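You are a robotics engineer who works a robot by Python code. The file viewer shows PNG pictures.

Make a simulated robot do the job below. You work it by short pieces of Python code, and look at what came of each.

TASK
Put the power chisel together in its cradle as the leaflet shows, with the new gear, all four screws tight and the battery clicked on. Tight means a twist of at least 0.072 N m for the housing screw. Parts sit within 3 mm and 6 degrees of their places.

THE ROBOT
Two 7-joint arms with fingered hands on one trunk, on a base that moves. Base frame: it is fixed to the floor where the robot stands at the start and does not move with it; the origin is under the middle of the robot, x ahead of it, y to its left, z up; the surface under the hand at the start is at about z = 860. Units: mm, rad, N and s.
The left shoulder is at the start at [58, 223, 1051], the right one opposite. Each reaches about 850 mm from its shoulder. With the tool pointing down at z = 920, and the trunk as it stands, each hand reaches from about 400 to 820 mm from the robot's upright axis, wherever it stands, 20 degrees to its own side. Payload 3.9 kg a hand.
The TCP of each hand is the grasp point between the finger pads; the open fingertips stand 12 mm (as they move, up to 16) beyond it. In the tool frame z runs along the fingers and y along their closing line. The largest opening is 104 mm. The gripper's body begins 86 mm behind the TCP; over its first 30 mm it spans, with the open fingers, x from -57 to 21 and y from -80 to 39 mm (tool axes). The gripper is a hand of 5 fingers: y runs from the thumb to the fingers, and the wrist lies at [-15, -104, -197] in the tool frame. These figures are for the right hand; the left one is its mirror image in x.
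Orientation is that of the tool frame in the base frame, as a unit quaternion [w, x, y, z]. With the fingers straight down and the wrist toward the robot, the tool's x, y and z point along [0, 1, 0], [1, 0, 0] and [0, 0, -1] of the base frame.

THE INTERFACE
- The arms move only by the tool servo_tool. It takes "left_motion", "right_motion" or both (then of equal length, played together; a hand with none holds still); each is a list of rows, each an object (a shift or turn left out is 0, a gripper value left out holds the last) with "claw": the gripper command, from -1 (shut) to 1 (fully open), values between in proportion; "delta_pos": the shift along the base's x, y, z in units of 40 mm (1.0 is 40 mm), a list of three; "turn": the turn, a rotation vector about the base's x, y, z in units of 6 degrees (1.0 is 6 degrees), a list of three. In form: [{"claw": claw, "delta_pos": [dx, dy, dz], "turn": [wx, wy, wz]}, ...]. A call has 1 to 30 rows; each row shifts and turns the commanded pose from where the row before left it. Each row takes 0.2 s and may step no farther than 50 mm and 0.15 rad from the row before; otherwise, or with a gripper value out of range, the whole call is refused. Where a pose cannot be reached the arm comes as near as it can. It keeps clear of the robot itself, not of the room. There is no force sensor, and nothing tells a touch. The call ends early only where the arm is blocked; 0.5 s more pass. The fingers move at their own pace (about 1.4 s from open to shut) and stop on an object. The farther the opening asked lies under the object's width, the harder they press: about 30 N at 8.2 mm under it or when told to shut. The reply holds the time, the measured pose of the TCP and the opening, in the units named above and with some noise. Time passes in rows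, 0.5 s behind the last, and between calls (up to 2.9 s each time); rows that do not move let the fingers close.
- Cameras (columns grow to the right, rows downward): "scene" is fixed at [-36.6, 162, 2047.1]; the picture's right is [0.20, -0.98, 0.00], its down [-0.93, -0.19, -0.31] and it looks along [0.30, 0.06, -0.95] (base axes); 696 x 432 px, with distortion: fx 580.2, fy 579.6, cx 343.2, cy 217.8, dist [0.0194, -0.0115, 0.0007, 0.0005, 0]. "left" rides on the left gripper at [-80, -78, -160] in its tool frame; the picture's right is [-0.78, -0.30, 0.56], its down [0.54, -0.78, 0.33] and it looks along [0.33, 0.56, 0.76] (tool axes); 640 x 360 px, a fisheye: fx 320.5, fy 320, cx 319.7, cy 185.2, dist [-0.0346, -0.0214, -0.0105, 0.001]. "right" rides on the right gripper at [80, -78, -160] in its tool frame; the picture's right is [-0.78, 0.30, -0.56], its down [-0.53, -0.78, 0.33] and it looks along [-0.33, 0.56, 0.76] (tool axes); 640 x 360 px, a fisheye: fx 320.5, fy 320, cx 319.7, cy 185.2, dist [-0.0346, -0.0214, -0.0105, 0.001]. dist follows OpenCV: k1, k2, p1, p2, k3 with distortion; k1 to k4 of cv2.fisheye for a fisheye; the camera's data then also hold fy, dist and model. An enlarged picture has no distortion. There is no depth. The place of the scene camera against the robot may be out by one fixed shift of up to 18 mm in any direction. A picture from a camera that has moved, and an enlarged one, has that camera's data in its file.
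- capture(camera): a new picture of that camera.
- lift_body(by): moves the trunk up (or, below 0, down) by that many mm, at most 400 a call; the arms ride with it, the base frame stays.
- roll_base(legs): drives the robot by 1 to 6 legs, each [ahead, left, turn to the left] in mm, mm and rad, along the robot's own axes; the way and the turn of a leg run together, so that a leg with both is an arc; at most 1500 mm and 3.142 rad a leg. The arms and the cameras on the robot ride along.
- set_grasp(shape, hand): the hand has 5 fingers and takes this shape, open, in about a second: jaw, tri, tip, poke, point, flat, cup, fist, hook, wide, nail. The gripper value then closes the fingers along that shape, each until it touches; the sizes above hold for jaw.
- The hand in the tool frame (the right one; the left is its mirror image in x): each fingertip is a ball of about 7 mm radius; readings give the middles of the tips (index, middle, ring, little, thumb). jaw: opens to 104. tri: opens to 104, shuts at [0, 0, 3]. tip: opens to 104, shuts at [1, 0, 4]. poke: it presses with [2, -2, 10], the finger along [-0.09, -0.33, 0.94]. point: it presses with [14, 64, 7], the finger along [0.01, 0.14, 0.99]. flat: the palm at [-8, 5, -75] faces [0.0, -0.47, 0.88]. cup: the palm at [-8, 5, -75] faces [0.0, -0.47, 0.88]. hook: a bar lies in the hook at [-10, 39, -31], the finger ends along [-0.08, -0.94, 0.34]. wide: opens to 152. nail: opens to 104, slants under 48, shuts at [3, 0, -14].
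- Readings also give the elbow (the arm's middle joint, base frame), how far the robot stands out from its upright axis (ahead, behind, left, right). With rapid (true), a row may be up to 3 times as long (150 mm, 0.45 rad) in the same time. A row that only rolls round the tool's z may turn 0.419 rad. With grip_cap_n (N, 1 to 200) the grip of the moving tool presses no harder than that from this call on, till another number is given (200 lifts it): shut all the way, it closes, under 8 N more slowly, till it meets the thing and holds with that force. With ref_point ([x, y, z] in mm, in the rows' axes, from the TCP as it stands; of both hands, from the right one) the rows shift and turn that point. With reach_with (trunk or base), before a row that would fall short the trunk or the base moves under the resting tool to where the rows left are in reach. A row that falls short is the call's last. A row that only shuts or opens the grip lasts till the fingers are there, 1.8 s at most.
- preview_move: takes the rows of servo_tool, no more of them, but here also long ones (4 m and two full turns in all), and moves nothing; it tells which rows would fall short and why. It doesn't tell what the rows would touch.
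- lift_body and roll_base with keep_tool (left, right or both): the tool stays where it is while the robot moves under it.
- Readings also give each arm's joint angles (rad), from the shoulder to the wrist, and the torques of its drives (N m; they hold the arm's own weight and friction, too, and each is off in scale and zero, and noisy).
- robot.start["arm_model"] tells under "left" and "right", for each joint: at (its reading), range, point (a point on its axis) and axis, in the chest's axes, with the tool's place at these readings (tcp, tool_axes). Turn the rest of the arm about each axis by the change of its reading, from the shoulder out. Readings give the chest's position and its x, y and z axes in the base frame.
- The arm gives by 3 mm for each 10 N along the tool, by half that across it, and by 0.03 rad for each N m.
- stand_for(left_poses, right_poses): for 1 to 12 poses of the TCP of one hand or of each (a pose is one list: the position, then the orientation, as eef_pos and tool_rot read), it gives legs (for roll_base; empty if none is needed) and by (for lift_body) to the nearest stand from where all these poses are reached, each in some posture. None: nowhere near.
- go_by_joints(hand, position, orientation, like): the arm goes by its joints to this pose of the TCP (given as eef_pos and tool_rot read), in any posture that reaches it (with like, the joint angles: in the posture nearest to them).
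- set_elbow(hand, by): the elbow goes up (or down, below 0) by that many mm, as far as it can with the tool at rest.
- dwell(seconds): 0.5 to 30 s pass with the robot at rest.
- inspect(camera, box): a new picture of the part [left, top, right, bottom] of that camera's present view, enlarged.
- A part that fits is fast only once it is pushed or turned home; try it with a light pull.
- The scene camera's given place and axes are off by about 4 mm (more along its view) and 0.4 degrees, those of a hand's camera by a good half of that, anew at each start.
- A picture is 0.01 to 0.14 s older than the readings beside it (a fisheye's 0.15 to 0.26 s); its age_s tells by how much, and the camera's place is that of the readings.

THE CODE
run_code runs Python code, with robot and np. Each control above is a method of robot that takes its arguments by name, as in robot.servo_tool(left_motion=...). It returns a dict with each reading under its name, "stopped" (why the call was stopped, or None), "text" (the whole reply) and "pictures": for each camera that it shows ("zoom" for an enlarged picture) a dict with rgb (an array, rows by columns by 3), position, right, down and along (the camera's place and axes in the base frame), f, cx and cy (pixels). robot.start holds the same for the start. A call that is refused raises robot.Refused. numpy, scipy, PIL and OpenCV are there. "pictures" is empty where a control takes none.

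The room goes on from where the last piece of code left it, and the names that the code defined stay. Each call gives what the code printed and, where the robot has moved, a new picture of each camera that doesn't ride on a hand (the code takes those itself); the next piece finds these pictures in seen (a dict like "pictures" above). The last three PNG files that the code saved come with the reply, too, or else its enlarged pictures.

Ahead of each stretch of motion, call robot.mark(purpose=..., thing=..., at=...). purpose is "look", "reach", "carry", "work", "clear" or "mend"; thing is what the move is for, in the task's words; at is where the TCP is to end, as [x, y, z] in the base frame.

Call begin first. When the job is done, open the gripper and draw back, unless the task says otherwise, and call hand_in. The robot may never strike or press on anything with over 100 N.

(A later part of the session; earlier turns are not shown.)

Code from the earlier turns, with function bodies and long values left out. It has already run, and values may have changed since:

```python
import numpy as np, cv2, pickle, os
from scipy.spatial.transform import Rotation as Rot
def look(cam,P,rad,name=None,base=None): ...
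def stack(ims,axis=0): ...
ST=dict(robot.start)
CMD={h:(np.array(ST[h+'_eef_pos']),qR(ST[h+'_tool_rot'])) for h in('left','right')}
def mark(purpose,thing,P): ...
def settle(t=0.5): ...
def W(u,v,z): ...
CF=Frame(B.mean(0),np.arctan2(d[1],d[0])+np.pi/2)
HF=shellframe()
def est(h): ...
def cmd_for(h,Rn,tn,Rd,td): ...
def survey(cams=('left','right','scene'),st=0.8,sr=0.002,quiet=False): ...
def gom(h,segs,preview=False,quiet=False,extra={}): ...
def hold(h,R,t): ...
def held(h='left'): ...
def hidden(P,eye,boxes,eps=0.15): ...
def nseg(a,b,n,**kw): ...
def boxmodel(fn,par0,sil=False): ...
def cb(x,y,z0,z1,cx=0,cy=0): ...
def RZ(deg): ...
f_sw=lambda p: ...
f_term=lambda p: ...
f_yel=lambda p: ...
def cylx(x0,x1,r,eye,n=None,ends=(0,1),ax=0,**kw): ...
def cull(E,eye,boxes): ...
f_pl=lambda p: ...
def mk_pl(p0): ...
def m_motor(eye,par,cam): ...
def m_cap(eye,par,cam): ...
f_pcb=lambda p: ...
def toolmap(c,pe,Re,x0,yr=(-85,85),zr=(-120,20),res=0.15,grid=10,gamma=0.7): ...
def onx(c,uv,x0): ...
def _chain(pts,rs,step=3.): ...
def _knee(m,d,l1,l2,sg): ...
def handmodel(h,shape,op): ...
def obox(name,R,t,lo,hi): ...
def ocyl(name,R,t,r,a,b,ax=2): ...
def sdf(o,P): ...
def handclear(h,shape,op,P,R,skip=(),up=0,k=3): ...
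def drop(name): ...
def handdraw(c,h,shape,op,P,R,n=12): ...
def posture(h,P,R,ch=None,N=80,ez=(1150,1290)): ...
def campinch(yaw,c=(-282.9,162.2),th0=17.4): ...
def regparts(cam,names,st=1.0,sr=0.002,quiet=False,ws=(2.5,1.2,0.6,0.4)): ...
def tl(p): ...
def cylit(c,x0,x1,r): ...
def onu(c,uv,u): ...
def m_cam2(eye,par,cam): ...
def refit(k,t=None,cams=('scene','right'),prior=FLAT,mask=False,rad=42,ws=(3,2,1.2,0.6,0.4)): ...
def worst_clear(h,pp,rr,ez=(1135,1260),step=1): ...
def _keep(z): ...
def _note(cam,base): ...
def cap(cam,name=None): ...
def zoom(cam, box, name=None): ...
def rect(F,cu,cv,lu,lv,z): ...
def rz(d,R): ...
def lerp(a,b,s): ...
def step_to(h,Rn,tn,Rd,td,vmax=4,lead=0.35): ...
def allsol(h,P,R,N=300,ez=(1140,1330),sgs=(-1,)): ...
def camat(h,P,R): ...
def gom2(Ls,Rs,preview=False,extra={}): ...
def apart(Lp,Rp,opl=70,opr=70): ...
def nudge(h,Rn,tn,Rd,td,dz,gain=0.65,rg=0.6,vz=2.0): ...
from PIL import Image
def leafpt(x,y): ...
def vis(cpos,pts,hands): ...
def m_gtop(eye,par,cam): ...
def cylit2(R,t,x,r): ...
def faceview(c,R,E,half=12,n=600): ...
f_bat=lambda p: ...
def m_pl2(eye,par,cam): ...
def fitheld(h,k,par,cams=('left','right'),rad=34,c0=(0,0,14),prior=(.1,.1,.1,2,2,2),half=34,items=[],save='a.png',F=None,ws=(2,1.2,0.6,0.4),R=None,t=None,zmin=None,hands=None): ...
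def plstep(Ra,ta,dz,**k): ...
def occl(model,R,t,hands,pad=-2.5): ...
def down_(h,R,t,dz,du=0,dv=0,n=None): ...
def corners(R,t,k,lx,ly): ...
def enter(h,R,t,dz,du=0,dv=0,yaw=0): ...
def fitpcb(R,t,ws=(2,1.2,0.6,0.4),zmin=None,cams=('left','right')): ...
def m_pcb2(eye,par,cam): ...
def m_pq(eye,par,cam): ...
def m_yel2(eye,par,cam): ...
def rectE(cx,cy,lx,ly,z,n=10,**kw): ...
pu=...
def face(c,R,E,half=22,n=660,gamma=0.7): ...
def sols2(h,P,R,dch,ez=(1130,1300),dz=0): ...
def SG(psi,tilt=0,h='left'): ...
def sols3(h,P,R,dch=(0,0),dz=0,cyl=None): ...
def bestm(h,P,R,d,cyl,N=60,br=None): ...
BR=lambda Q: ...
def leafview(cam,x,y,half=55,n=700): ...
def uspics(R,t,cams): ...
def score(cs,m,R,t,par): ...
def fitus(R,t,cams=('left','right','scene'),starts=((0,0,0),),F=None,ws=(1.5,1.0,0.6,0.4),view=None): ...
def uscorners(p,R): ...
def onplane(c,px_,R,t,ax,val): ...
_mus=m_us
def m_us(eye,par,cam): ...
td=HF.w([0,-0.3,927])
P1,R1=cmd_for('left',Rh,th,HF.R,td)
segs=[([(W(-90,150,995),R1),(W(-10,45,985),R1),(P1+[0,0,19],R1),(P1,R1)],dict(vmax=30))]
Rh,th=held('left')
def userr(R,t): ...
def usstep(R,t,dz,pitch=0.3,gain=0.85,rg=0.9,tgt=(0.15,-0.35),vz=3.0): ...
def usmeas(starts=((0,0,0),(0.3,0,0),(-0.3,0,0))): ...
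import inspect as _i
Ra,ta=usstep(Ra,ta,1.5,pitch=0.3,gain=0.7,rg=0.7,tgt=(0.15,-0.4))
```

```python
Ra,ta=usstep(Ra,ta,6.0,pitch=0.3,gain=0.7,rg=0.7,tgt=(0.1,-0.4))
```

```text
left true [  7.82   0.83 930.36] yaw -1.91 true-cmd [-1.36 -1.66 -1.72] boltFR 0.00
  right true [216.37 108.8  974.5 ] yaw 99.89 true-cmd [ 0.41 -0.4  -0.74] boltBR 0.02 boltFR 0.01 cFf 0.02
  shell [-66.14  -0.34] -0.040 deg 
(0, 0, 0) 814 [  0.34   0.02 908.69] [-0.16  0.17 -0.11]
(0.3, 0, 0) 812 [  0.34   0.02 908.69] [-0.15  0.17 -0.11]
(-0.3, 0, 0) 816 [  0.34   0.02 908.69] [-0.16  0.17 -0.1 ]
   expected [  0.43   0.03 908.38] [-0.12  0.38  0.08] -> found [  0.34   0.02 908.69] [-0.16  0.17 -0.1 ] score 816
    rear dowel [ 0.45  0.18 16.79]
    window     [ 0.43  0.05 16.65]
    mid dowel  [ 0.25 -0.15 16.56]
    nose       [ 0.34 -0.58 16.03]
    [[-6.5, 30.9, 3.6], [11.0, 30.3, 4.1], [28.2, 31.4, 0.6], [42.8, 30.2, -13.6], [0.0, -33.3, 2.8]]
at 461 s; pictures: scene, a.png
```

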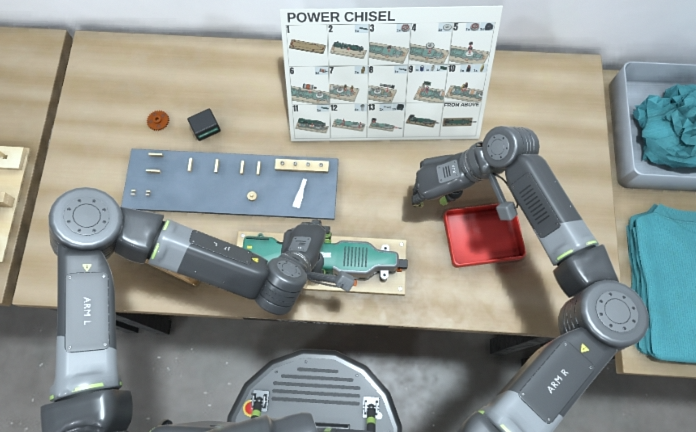

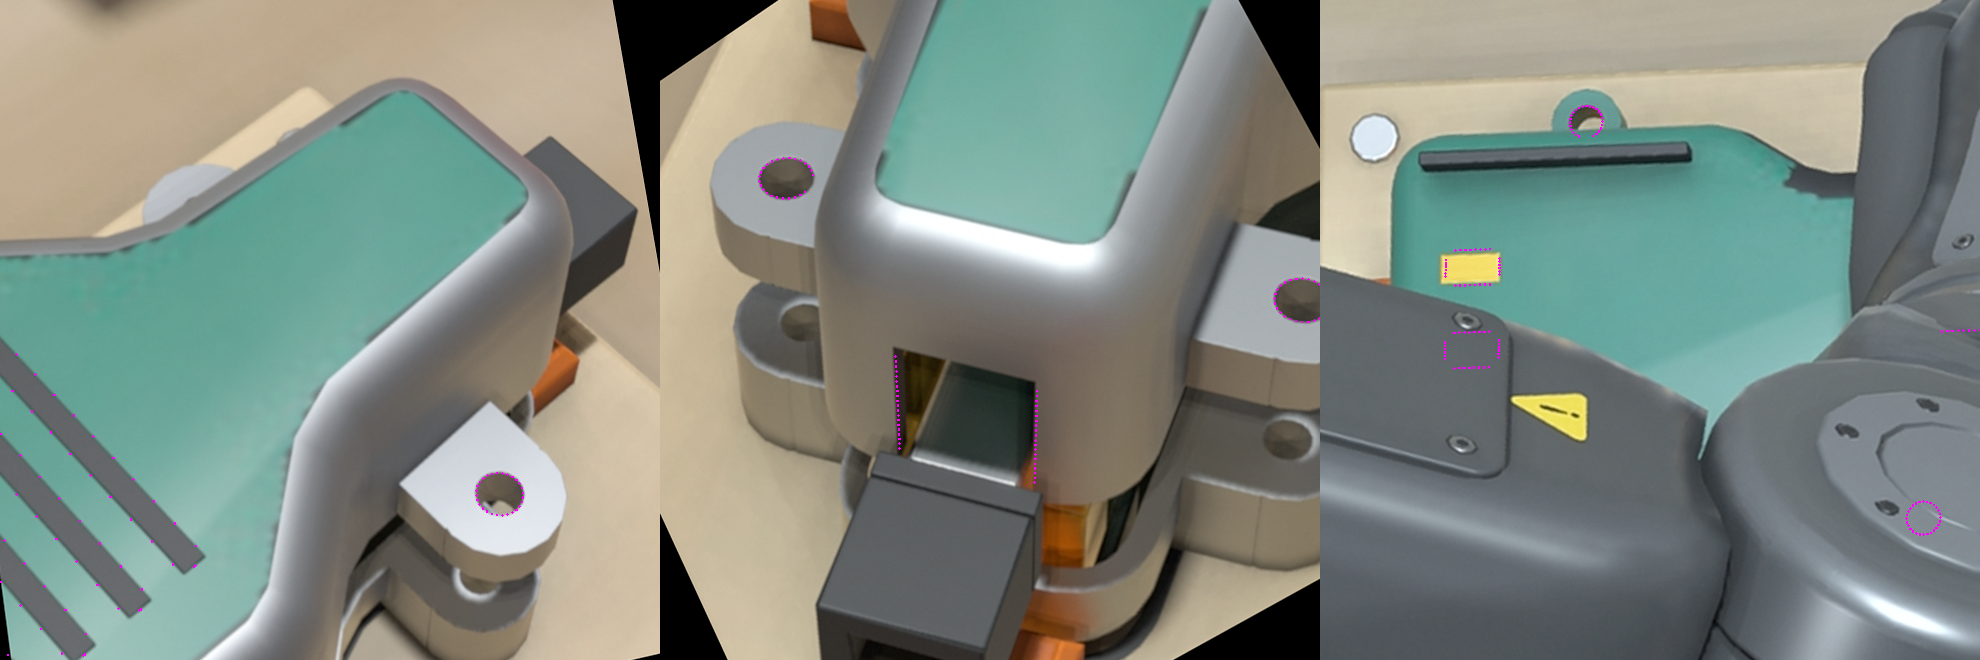

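```python
c=look('right',HF.w([215,0,903]),34); Image.fromarray(c['rgb']).resize((1100,int(1100*c['rgb'].shape[0]/c['rgb'].shape[1]))).save('a.png')
c2=look('left',HF.w([195,-15,903]),34); Image.fromarray(c2['rgb']).resize((1100,int(1100*c2['rgb'].shape[0]/c2['rgb'].shape[1]))).save('b.png')
print(ST['left_joint torques'])
Rb,tb=usmeas(starts=((0,0,0),))
Image.fromarray(c['rgb']).resize((1100,int(1100*c['rgb'].shape[0]/c['rgb'].shape[1]))).save('c.png')
```

```text
[14.55, 0.09, 5.61, 0.79, -0.9, -0.36, -0.02]
  left true [  7.93   0.8  930.44] yaw -1.93 true-cmd [-1.26 -1.7  -1.64] boltFR 0.00
  right true [216.43 108.81 974.53] yaw 99.88 true-cmd [ 0.47 -0.39 -0.71] boltBR 0.02 boltFR 0.01 cFf 0.02
  shell [-66.14  -0.34] -0.040 deg 
   expected [  0.52   0.02 908.49] [-0.13  0.41  0.11] -> found [  0.4    0.   908.81] [-0.17  0.18 -0.09] score 793
    rear dowel [ 0.51  0.17 16.93]
    window     [ 0.5   0.01 16.77]
    mid dowel  [ 0.31 -0.18 16.67]
    nose       [ 0.4  -0.64 16.12]
    [[-6.5, 30.9, 3.6], [11.0, 30.3, 4.1], [28.2, 31.4, 0.6], [42.8, 30.2, -13.6], [0.0, -33.3, 2.8]]
at 461 s; pictures: scene, b.png, a.png, c.png
```

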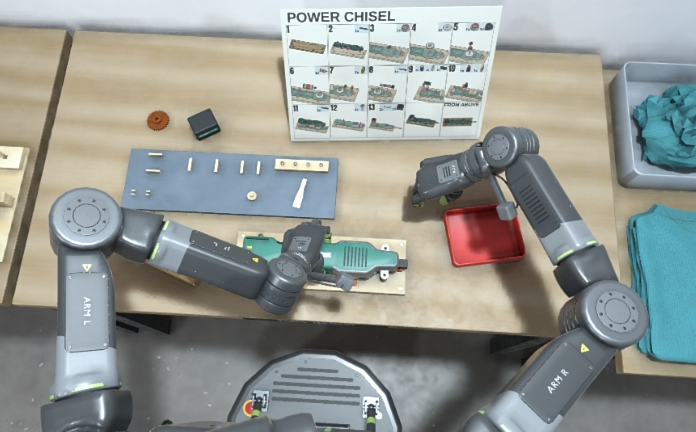

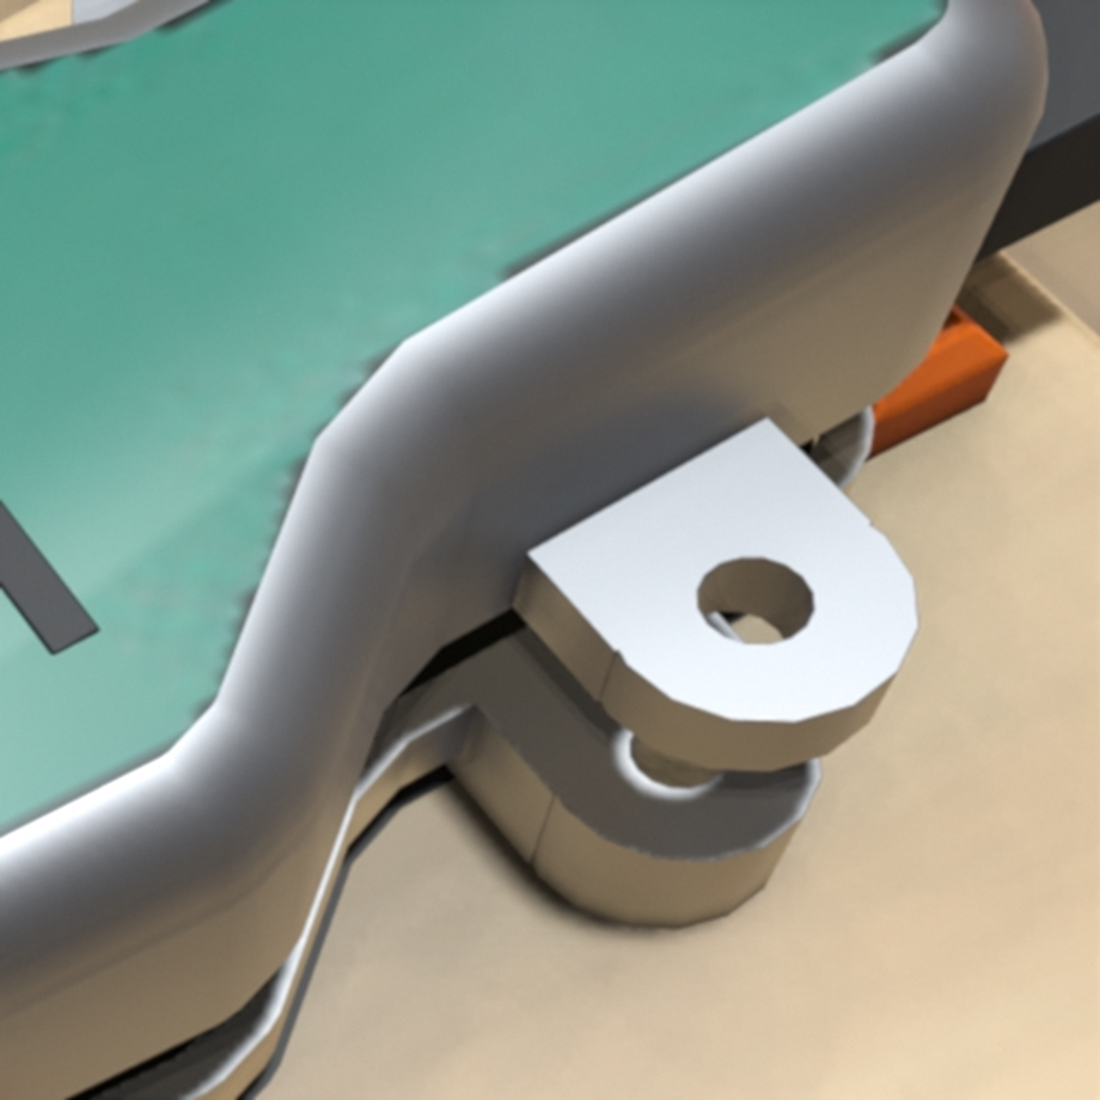

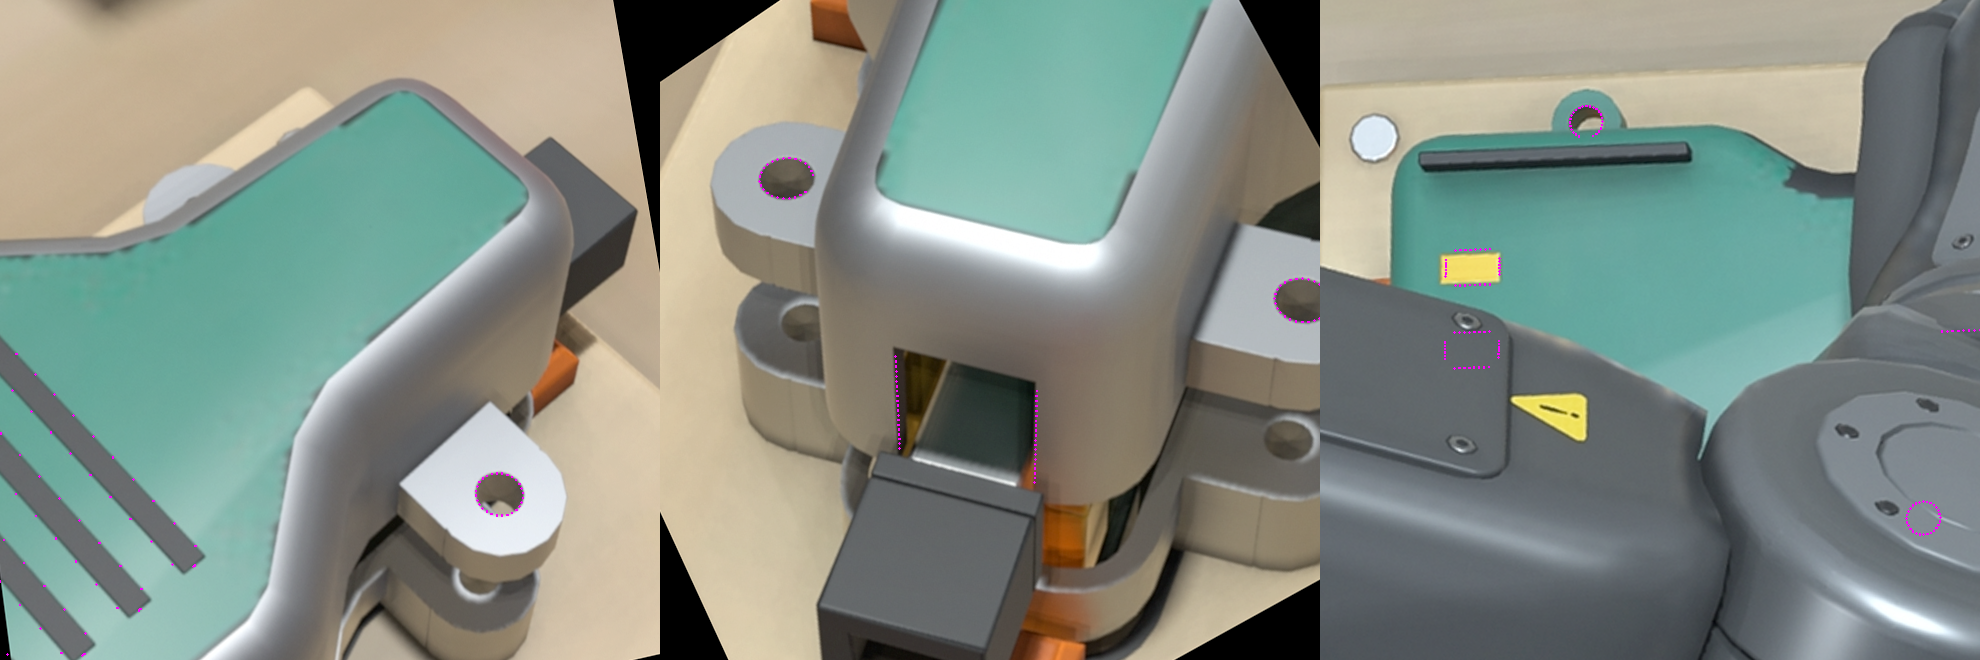

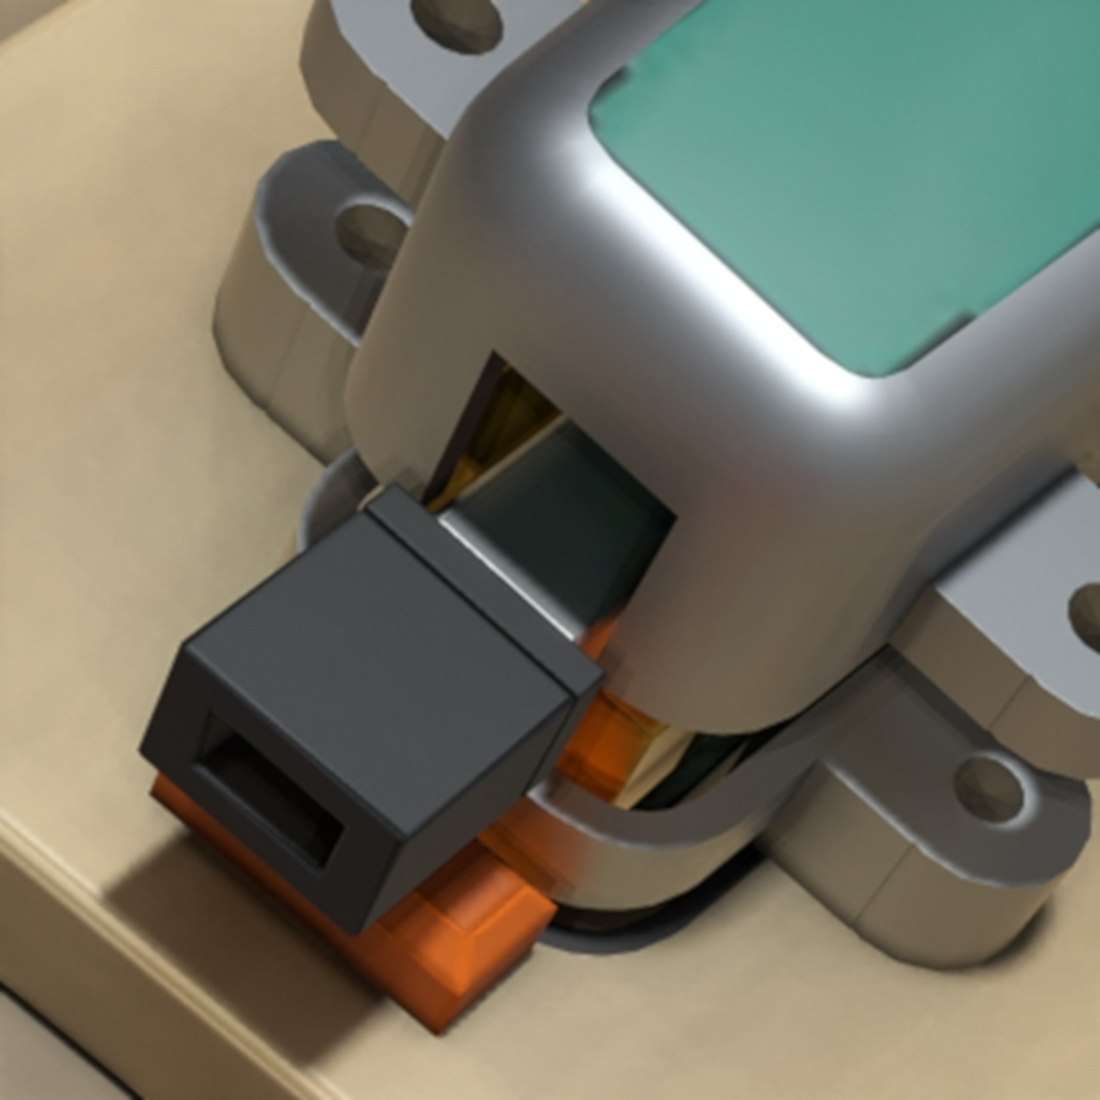

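```python
Ra,ta=Rb,tb
Ra,ta=usstep(Ra,ta,2.5,pitch=0.2,gain=0.6,rg=0.7,tgt=(0.3,-0.2))
```

```text
left true [  8.08   1.01 928.27] yaw -1.98 true-cmd [-1.05 -1.53 -1.36] boltFR 0.04 cFn 0.05
  right true [216.37 108.79 974.52] yaw 99.90 true-cmd [ 0.41 -0.41 -0.72] boltBR 0.03 boltFR 0.01 cFf 0.03
  shell [-66.14  -0.34] -0.040 deg 
(0, 0, 0) 794 [  0.55  -0.02 906.36] [-0.14  0.17 -0.14]
(0.3, 0, 0) 788 [  0.55  -0.03 906.35] [-0.14  0.17 -0.14]
(-0.3, 0, 0) 791 [  0.55  -0.02 906.35] [-0.14  0.17 -0.13]
   expected [  0.53   0.31 906.74] [-0.22  0.26 -0.04] -> found [  0.55  -0.02 906.36] [-0.14  0.17 -0.14] score 794
    rear dowel [ 0.64  0.12 14.44]
    window     [ 0.64  0.02 14.32]
    mid dowel  [ 0.47 -0.18 14.25]
    nose       [ 0.55 -0.56 13.7 ]
    [[-6.5, 30.9, 3.6], [11.0, 30.3, 4.1], [28.2, 31.4, 0.6], [42.8, 30.2, -13.6], [0.0, -33.3, 2.8]]
at 462 s; pictures: scene, a.png
```

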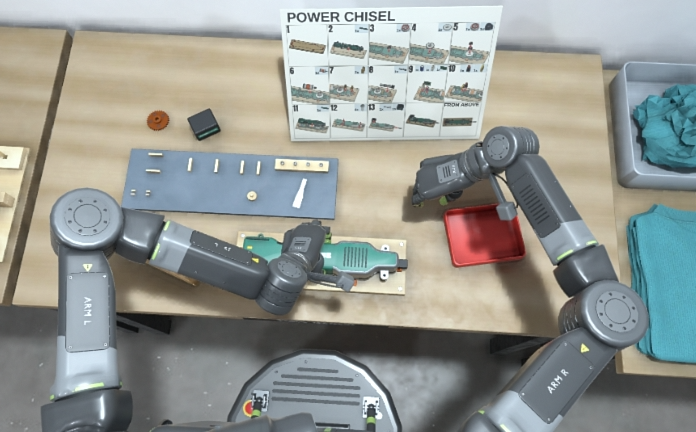

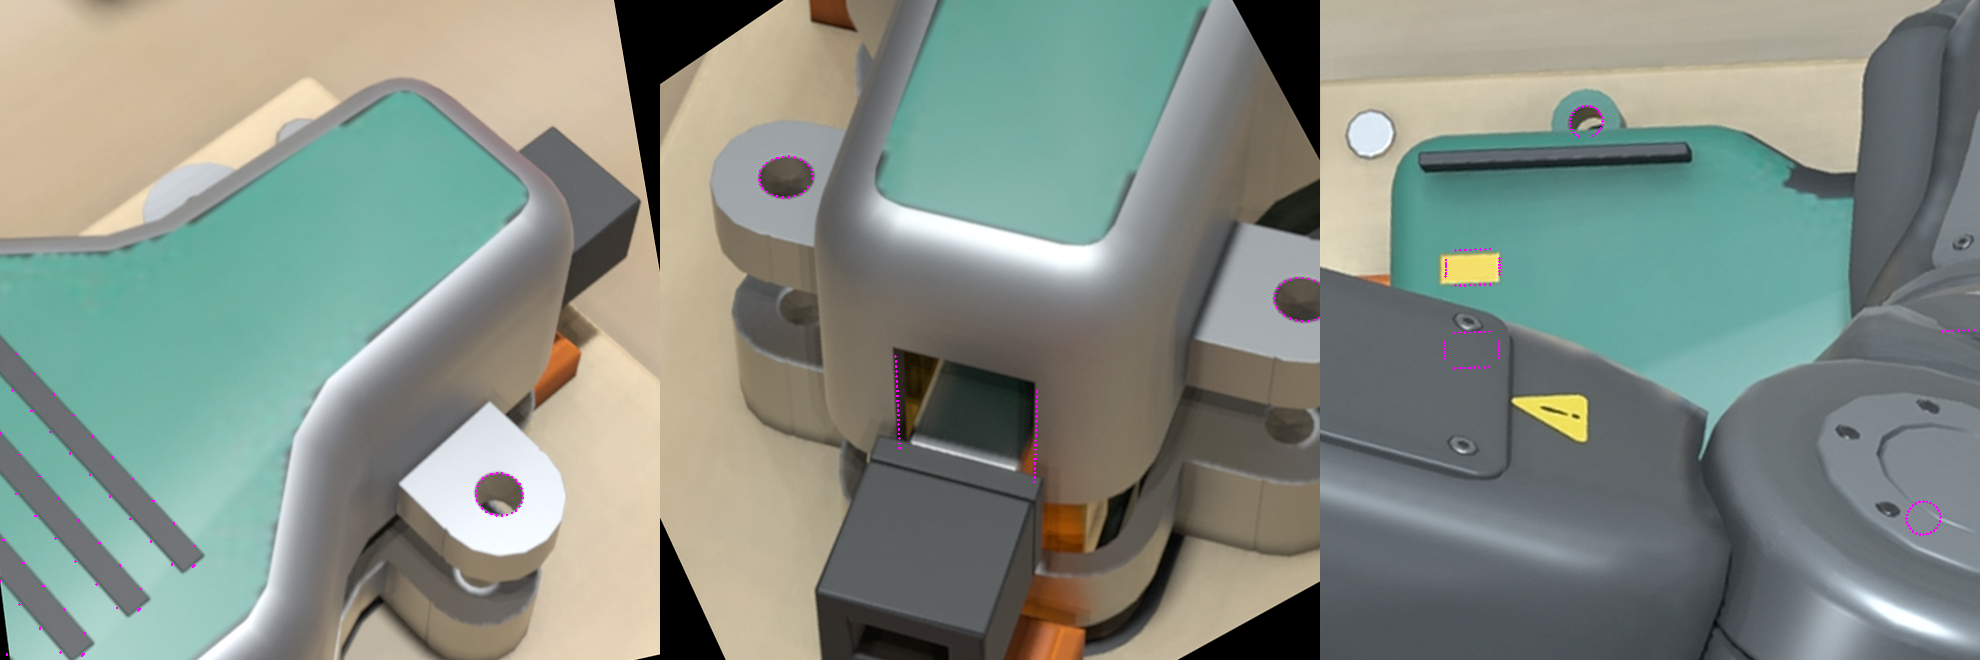

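```python
Ra,ta=usstep(Ra,ta,7.0,pitch=0.1,gain=0.6,rg=0.6,tgt=(0.05,-0.2),vz=2.4)
```

```text
left true [  7.37   1.66 921.48] yaw -1.77 true-cmd [-1.44 -0.91 -1.04] boltFR 0.00
  right true [216.41 108.74 974.43] yaw 99.89 true-cmd [ 0.45 -0.46 -0.81] boltBR 0.01 boltFR 0.01
  shell [-66.14  -0.34] -0.040 deg 
(0, 0, 0) 763 [  0.03   0.4  898.64] [ 0.08 -0.01  0.01]
(0.3, 0, 0) 766 [  0.03   0.39 898.63] [ 0.08 -0.01 -0.  ]
(-0.3, 0, 0) 765 [  0.03   0.4  898.64] [ 0.08 -0.01  0.  ]
   expected [ -0.11   0.43 899.43] [0.07 0.06 0.07] -> found [  0.03   0.39 898.63] [ 0.08 -0.01 -0.  ] score 766
    rear dowel [-0.02  0.31  6.62]
    window     [0.02 0.4  6.63]
    mid dowel  [0.08 0.48 6.65]
    nose       [0.03 0.7  6.69]
    [[-6.5, 30.9, 3.6], [11.0, 30.3, 4.1], [28.2, 31.4, 0.6], [42.8, 30.2, -13.6], [0.0, -33.3, 2.8]]
at 464 s; pictures: scene, a.png
```

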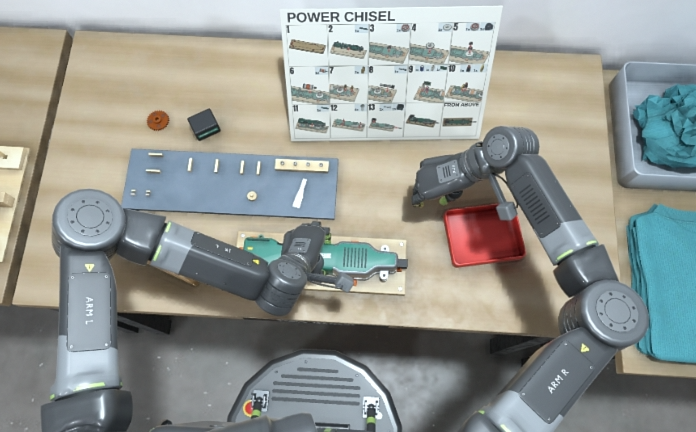

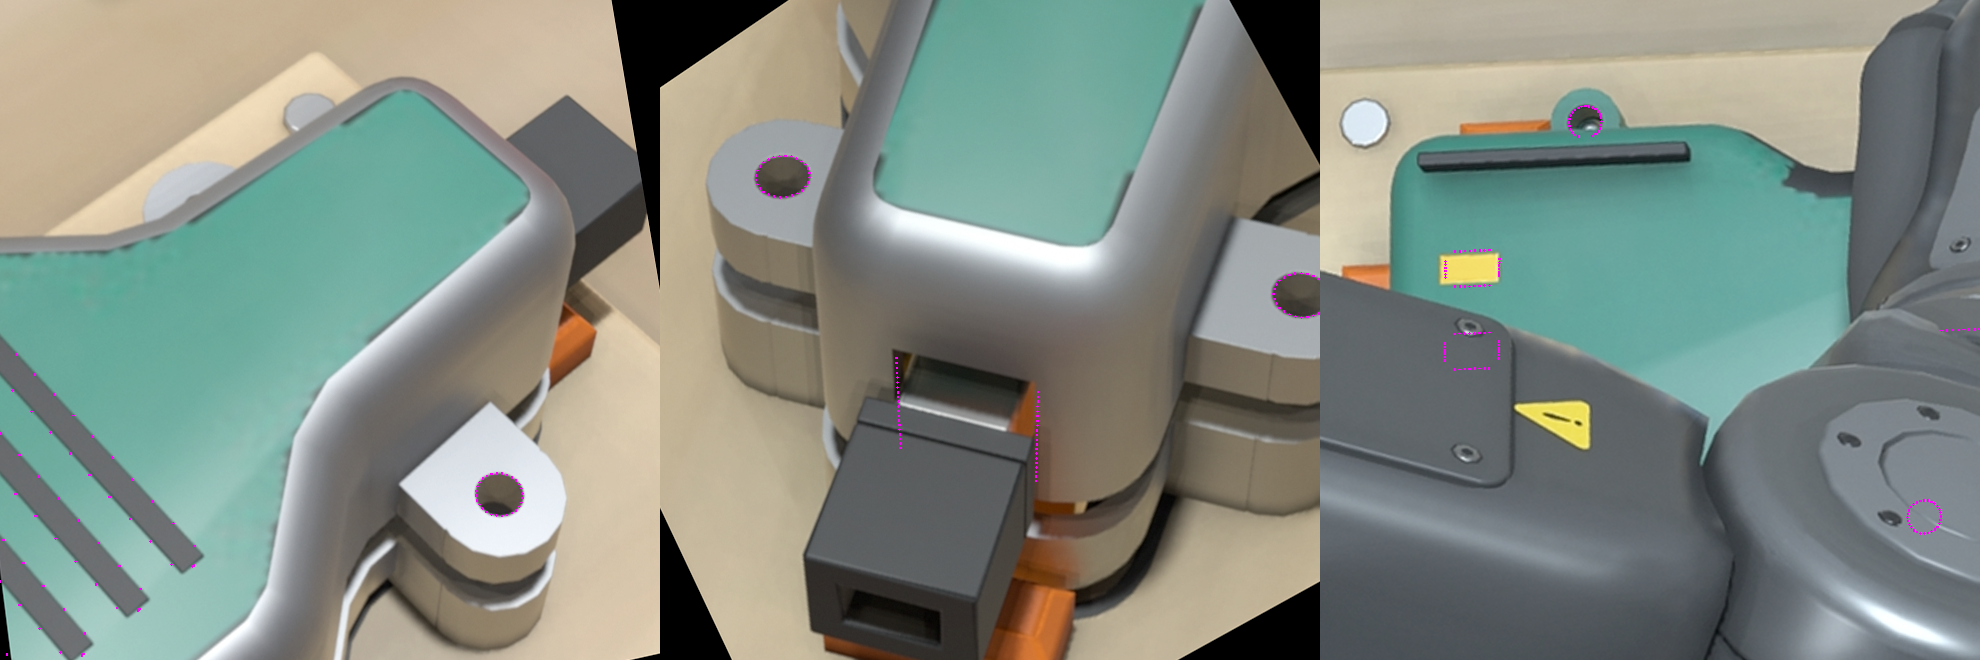

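```python
Ra,ta=usstep(Ra,ta,7.0,pitch=0.0,gain=0.6,rg=0.6,tgt=(0.0,-0.0),vz=2.4)
```

```text
left true [  7.25   0.44 914.8 ] yaw -1.77 true-cmd [-1.55 -1.84 -0.74] boltBR 0.01 boltFR 0.01
  right true [216.47 108.81 974.52] yaw 99.88 true-cmd [ 0.51 -0.39 -0.71] boltBR 0.00 boltFR 0.00
  shell [-66.14  -0.34] -0.040 deg 
(0, 0, 0) 777 [ -0.04  -0.62 891.75] [ 0.04  0.07 -0.08]
(0.3, 0, 0) 778 [ -0.04  -0.63 891.73] [ 0.05  0.07 -0.07]
(-0.3, 0, 0) 779 [ -0.04  -0.64 891.73] [ 0.05  0.07 -0.08]
   expected [ -0.1   -0.84 891.97] [ 0.08 -0.   -0.02] -> found [ -0.04  -0.64 891.73] [ 0.05  0.07 -0.08] score 779
    rear dowel [-0.07 -0.69 -0.25]
    window     [-0.   -0.59 -0.28]
    mid dowel  [-0.01 -0.58 -0.3 ]
    nose       [-0.04 -0.45 -0.54]
    [[-6.5, 30.9, 3.6], [11.0, 30.3, 4.1], [28.2, 31.4, 0.6], [42.8, 30.2, -13.6], [0.0, -33.3, 2.8]]
at 466 s; pictures: scene, a.png
```

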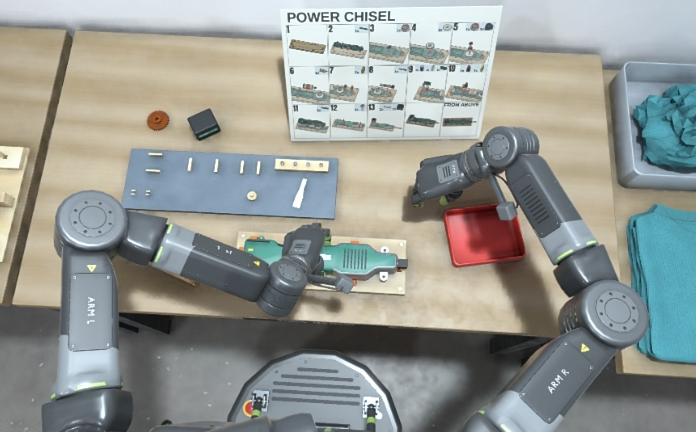

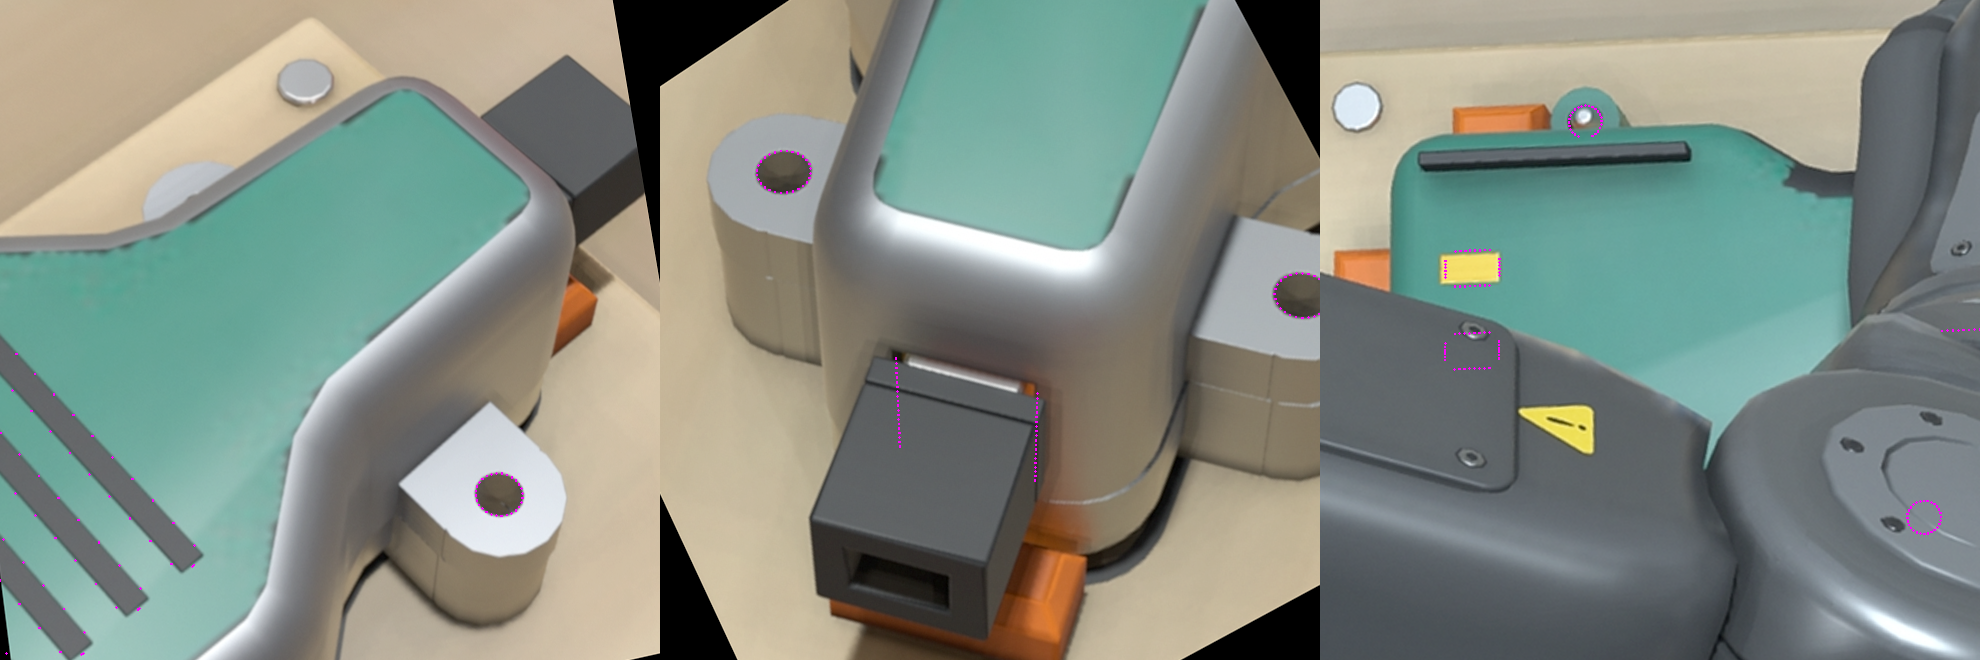

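```python
mark('work','upper shell',CF.w([7.3,1,913]))
P0,R0=CMD['left'] if isinstance(CMD['left'],tuple) else (None,None)
print(type(CMD['left']))
dv=HF.R@np.array([0,0.55,0])
gom('left',[([(P0+dv,R0)],dict(n=1)),([(P0+dv-[0,0,2.0],R0)],dict(n=1))],quiet=True)
Ra,ta=usmeas()
```

```text
<class 'tuple'>
  left true [  6.59   0.73 914.72] yaw -1.73 true-cmd [-2.21 -2.1   1.18] boltBR 0.03 boltFR 0.03
  right true [216.42 108.89 974.43] yaw 99.89 true-cmd [ 0.46 -0.31 -0.81] boltBR 0.00 boltFR 0.00
  shell [-66.14  -0.34] -0.040 deg 
(0, 0, 0) 800 [ -0.26   0.32 891.71] [0.22 0.05 0.02]
(0.3, 0, 0) 798 [ -0.26   0.31 891.72] [0.22 0.05 0.02]
(-0.3, 0, 0) 801 [ -0.26   0.32 891.72] [0.22 0.06 0.02]
   expected [ -0.74  -0.57 891.81] [ 0.12 -0.06  0.09] -> found [ -0.26   0.32 891.72] [0.22 0.06 0.02] score 801
    rear dowel [-0.41  0.09 -0.21]
    window     [-0.23  0.35 -0.29]
    mid dowel  [-0.13  0.56 -0.35]
    nose       [-0.26  1.18 -0.49]
    [[-6.5, 28.5, 3.9], [11.1, 29.6, 3.8], [27.1, 29.5, 0.6], [42.9, 28.5, -13.8], [-0.1, -30.7, 3.1]]
at 467 s; pictures: scene, a.png
```

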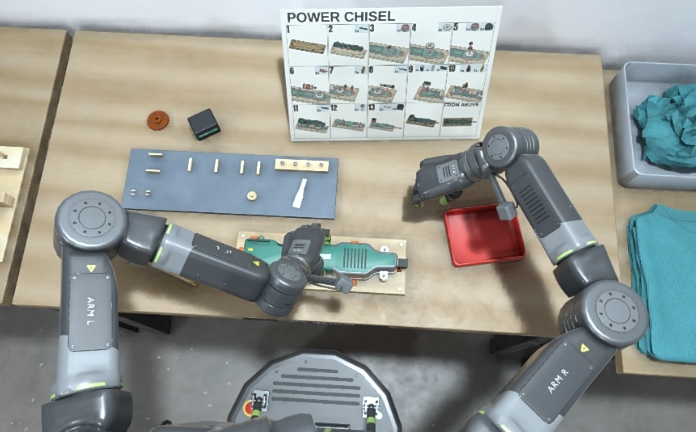

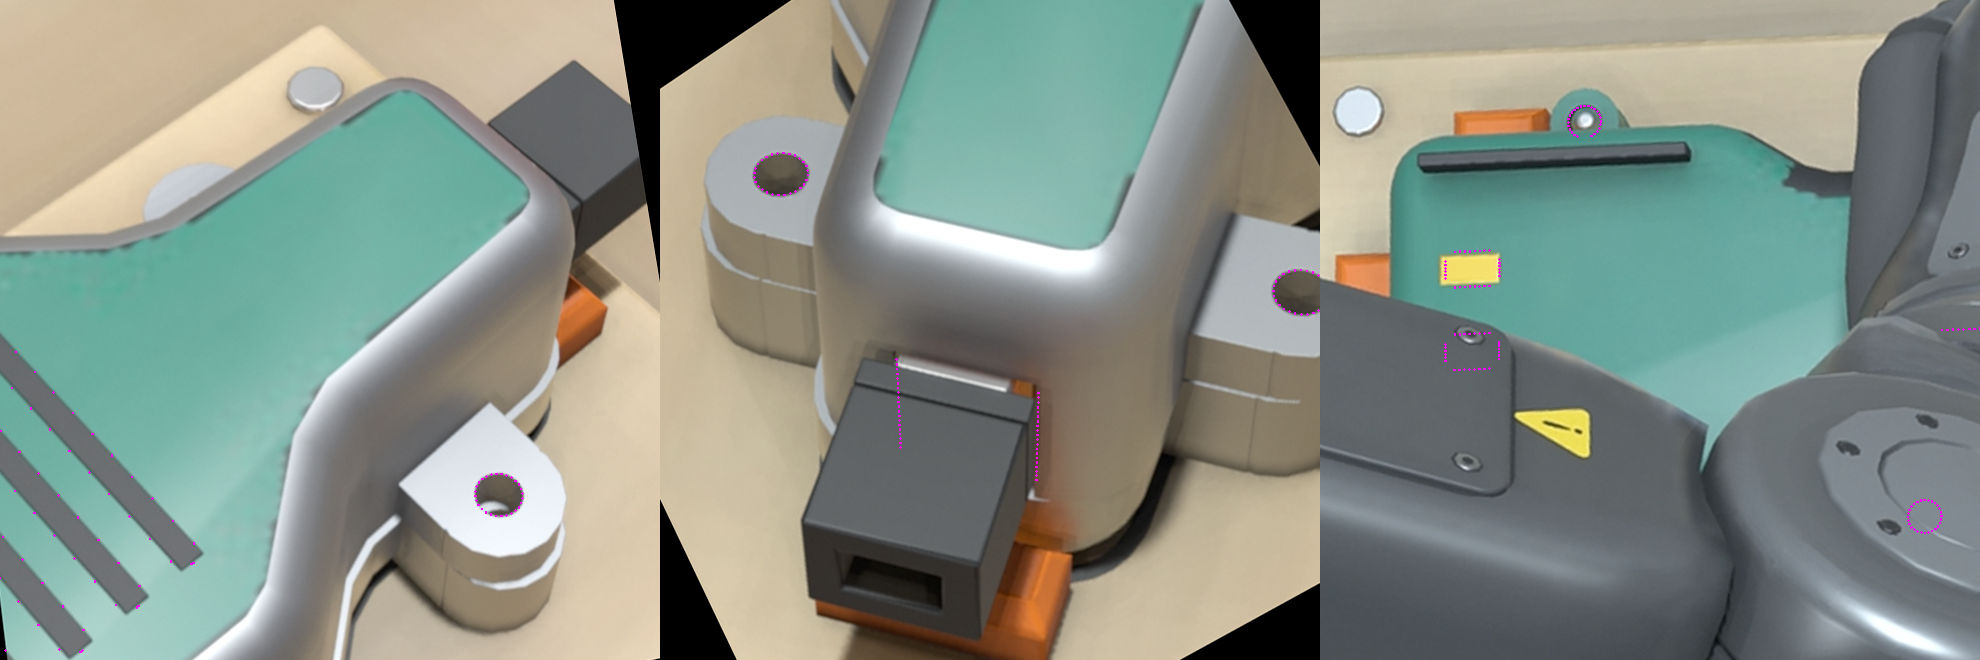

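```python
print(ST['left_opening'],ST['left_fingertips'],ST['left_joint torques'])
print(ST['text'][:1500])
c=look('right',HF.w([85,10,912]),50); c2=look('left',HF.w([80,0,912]),55)
stack([np.array(Image.fromarray(c['rgb']).resize((900,900))),np.array(Image.fromarray(c2['rgb']).resize((900,900)))],1).save('a.png')
```

```text
45.1 [[-6.5, 28.5, 3.9], [11.1, 29.6, 3.8], [27.1, 29.5, 0.6], [42.9, 28.5, -13.8], [-0.1, -30.7, 3.1]] [12.23, -0.4, 3.76, 0.92, -0.42, -0.3, 0.0]
time: 467.2
left_eef_pos: [223.6, 270.8, 913.4]
left_tool_rot: [0.07, 0.663, 0.743, -0.064]
left_opening: 45.1
left_shape: jaw
left_fingertips: [[-6.5, 28.5, 3.9], [11.1, 29.6, 3.8], [27.1, 29.5, 0.6], [42.9, 28.5, -13.8], [-0.1, -30.7, 3.1]]
left_joint angles: [1.515, 0.297, -2.03, 2.042, 0.576, -1.246, 2.108]
left_joint torques: [12.23, -0.4, 3.76, 0.92, -0.42, -0.3, 0.0]
left_elbow: [119.1, 589.2, 1224.3]
right_eef_pos: [360.7, 78.8, 974.7]
right_tool_rot: [0.0, -0.156, 0.988, 0.001]
right_opening: 32.2
right_shape: tip
right_fingertips: [[-0.3, 22.8, 3.9], [-8.4, -3.7, -47.5], [-25.9, -7.0, -55.2], [-35.0, -9.0, -62.9], [0.4, -23.5, 3.2]]
right_joint angles: [1.356, 0.824, -1.463, 1.274, 2.084, -1.328, -1.405]
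right_joint torques: [14.96, 3.63, 6.63, 1.2, 0.67, 0.13, 0.12]
right_elbow: [145.0, -165.9, 1204.4]
trunk travel left (down, up): [-365.0, 27.0]
robot x, y, heading: [-162.6, 246.6, 0.146]
stands out: [574.0, 320.0, 368.0, 518.0]
chest position: [-186.8, 236.3, 1253.3]
chest axes: [[0.9895, 0.1441, -0.0045], [-0.1441, 0.9896, 0.0012], [0.0047, -0.0005, 1.0]]
Traceback (most recent call last):
  File "code285", line 4, in <module>
    stack([np.array(Image.fromarray(c['rgb']).resize((900,900))),np.array(Image.fromarray(c2['rgb']).resize((900,900)))],1).save('a.png')
    ~~~~~^^^^^^^^^^^^^^^^^^^^^^^^^^^^^^^^^^^^^^^^^^^^^^^^^^^^^^^^^^^^^^^^^^^^^^^^^^^^^^^^^^^^^^^^^^^^^^^^^^^^^^^^^^^^^^^^^^
AttributeError: 'numpy.ndarray' object has no attribute 'width'
at 467 s; pictures: 4477_zoom.png, 4479_zoom.png
```

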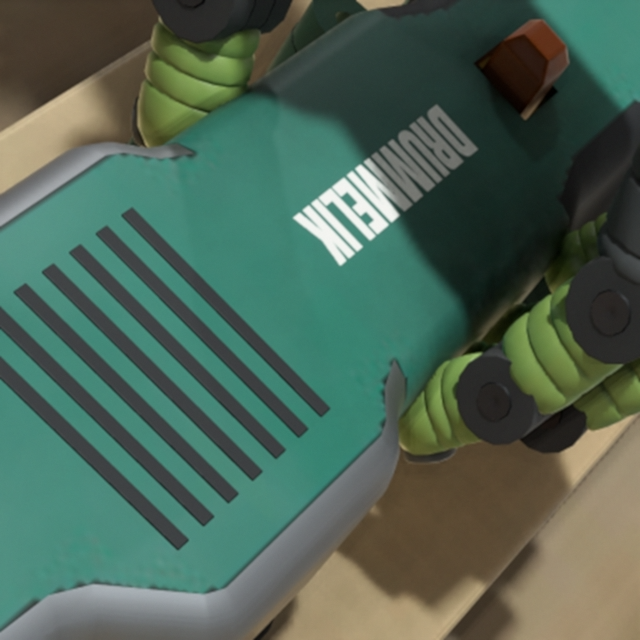

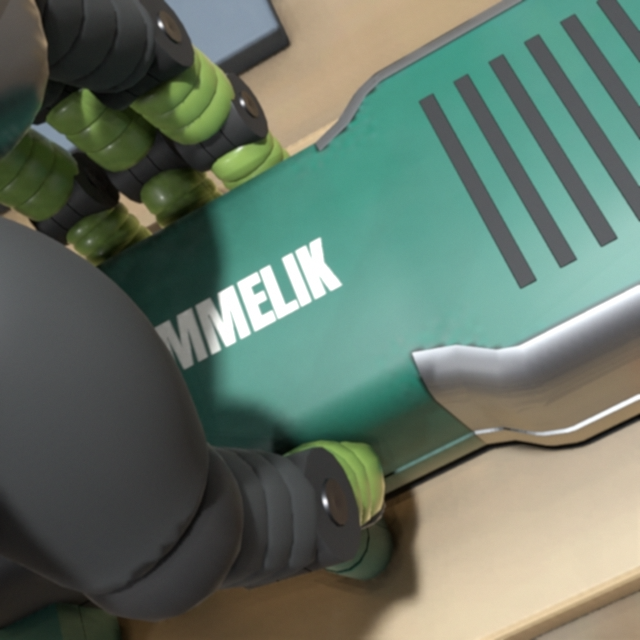

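```python
Pt,Rt=est('left') if False else (None,None)
c=look('left',HF.w([73,-26,908]),20); c2=look('right',HF.w([75,-26,910]),22); c3=look('right',HF.w([80,26,910]),22); c4=look('left',HF.w([78,26,915]),22)
f_=lambda c: Image.fromarray(c['rgb']).resize((640,640))
stack([f_(c),f_(c2),f_(c3)],1).save('a.png')
print(pu); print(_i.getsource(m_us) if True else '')
```

```text
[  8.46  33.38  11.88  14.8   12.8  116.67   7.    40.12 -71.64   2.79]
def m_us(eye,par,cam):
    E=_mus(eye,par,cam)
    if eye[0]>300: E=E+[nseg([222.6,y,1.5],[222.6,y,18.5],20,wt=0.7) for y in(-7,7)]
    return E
at 467 s; pictures: a.png
```

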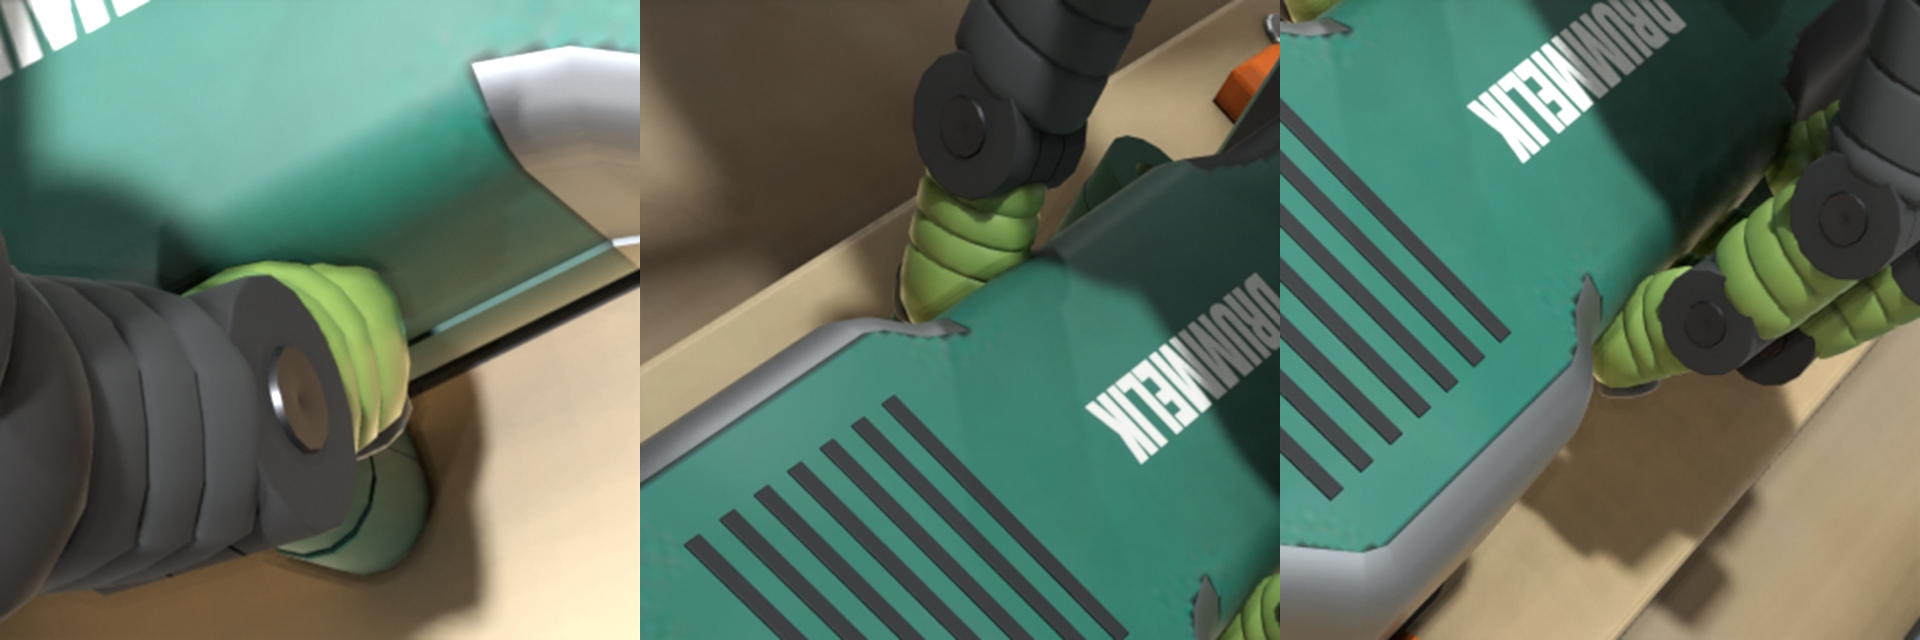

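```python
P0,R0=CMD['left']
dv=HF.R@np.array([0.15,-0.5,0])
gom('left',[([(P0+dv+[0,0,0.8],rz(-0.2,R0))],dict(n=2))],quiet=True)
Ra,ta=usmeas(starts=((0,0,0),))
```

```text
left true [  6.36   1.08 914.19] yaw -1.77 true-cmd [-2.59 -1.25 -0.15] boltBR 0.02 boltFR 0.02
  right true [216.48 108.81 974.57] yaw 99.88 true-cmd [ 0.52 -0.39 -0.67] boltBR 0.00 boltFR 0.00
  shell [-66.14  -0.34] -0.040 deg 
   expected [ -0.98  -0.18 891.33] [ 0.08 -0.02  0.04] -> found [ -0.1   -0.41 891.66] [ 0.12  0.05 -0.03] score 797
    rear dowel [-0.18 -0.53 -0.31]
    window     [-0.08 -0.37 -0.35]
    mid dowel  [-0.03 -0.28 -0.38]
    nose       [-0.1   0.06 -0.53]
    [[-5.5, 29.2, 3.8], [10.8, 30.6, 2.5], [28.0, 29.7, -0.1], [43.2, 28.4, -13.3], [-0.1, -31.8, 3.5]]
at 469 s; pictures: scene, a.png
```

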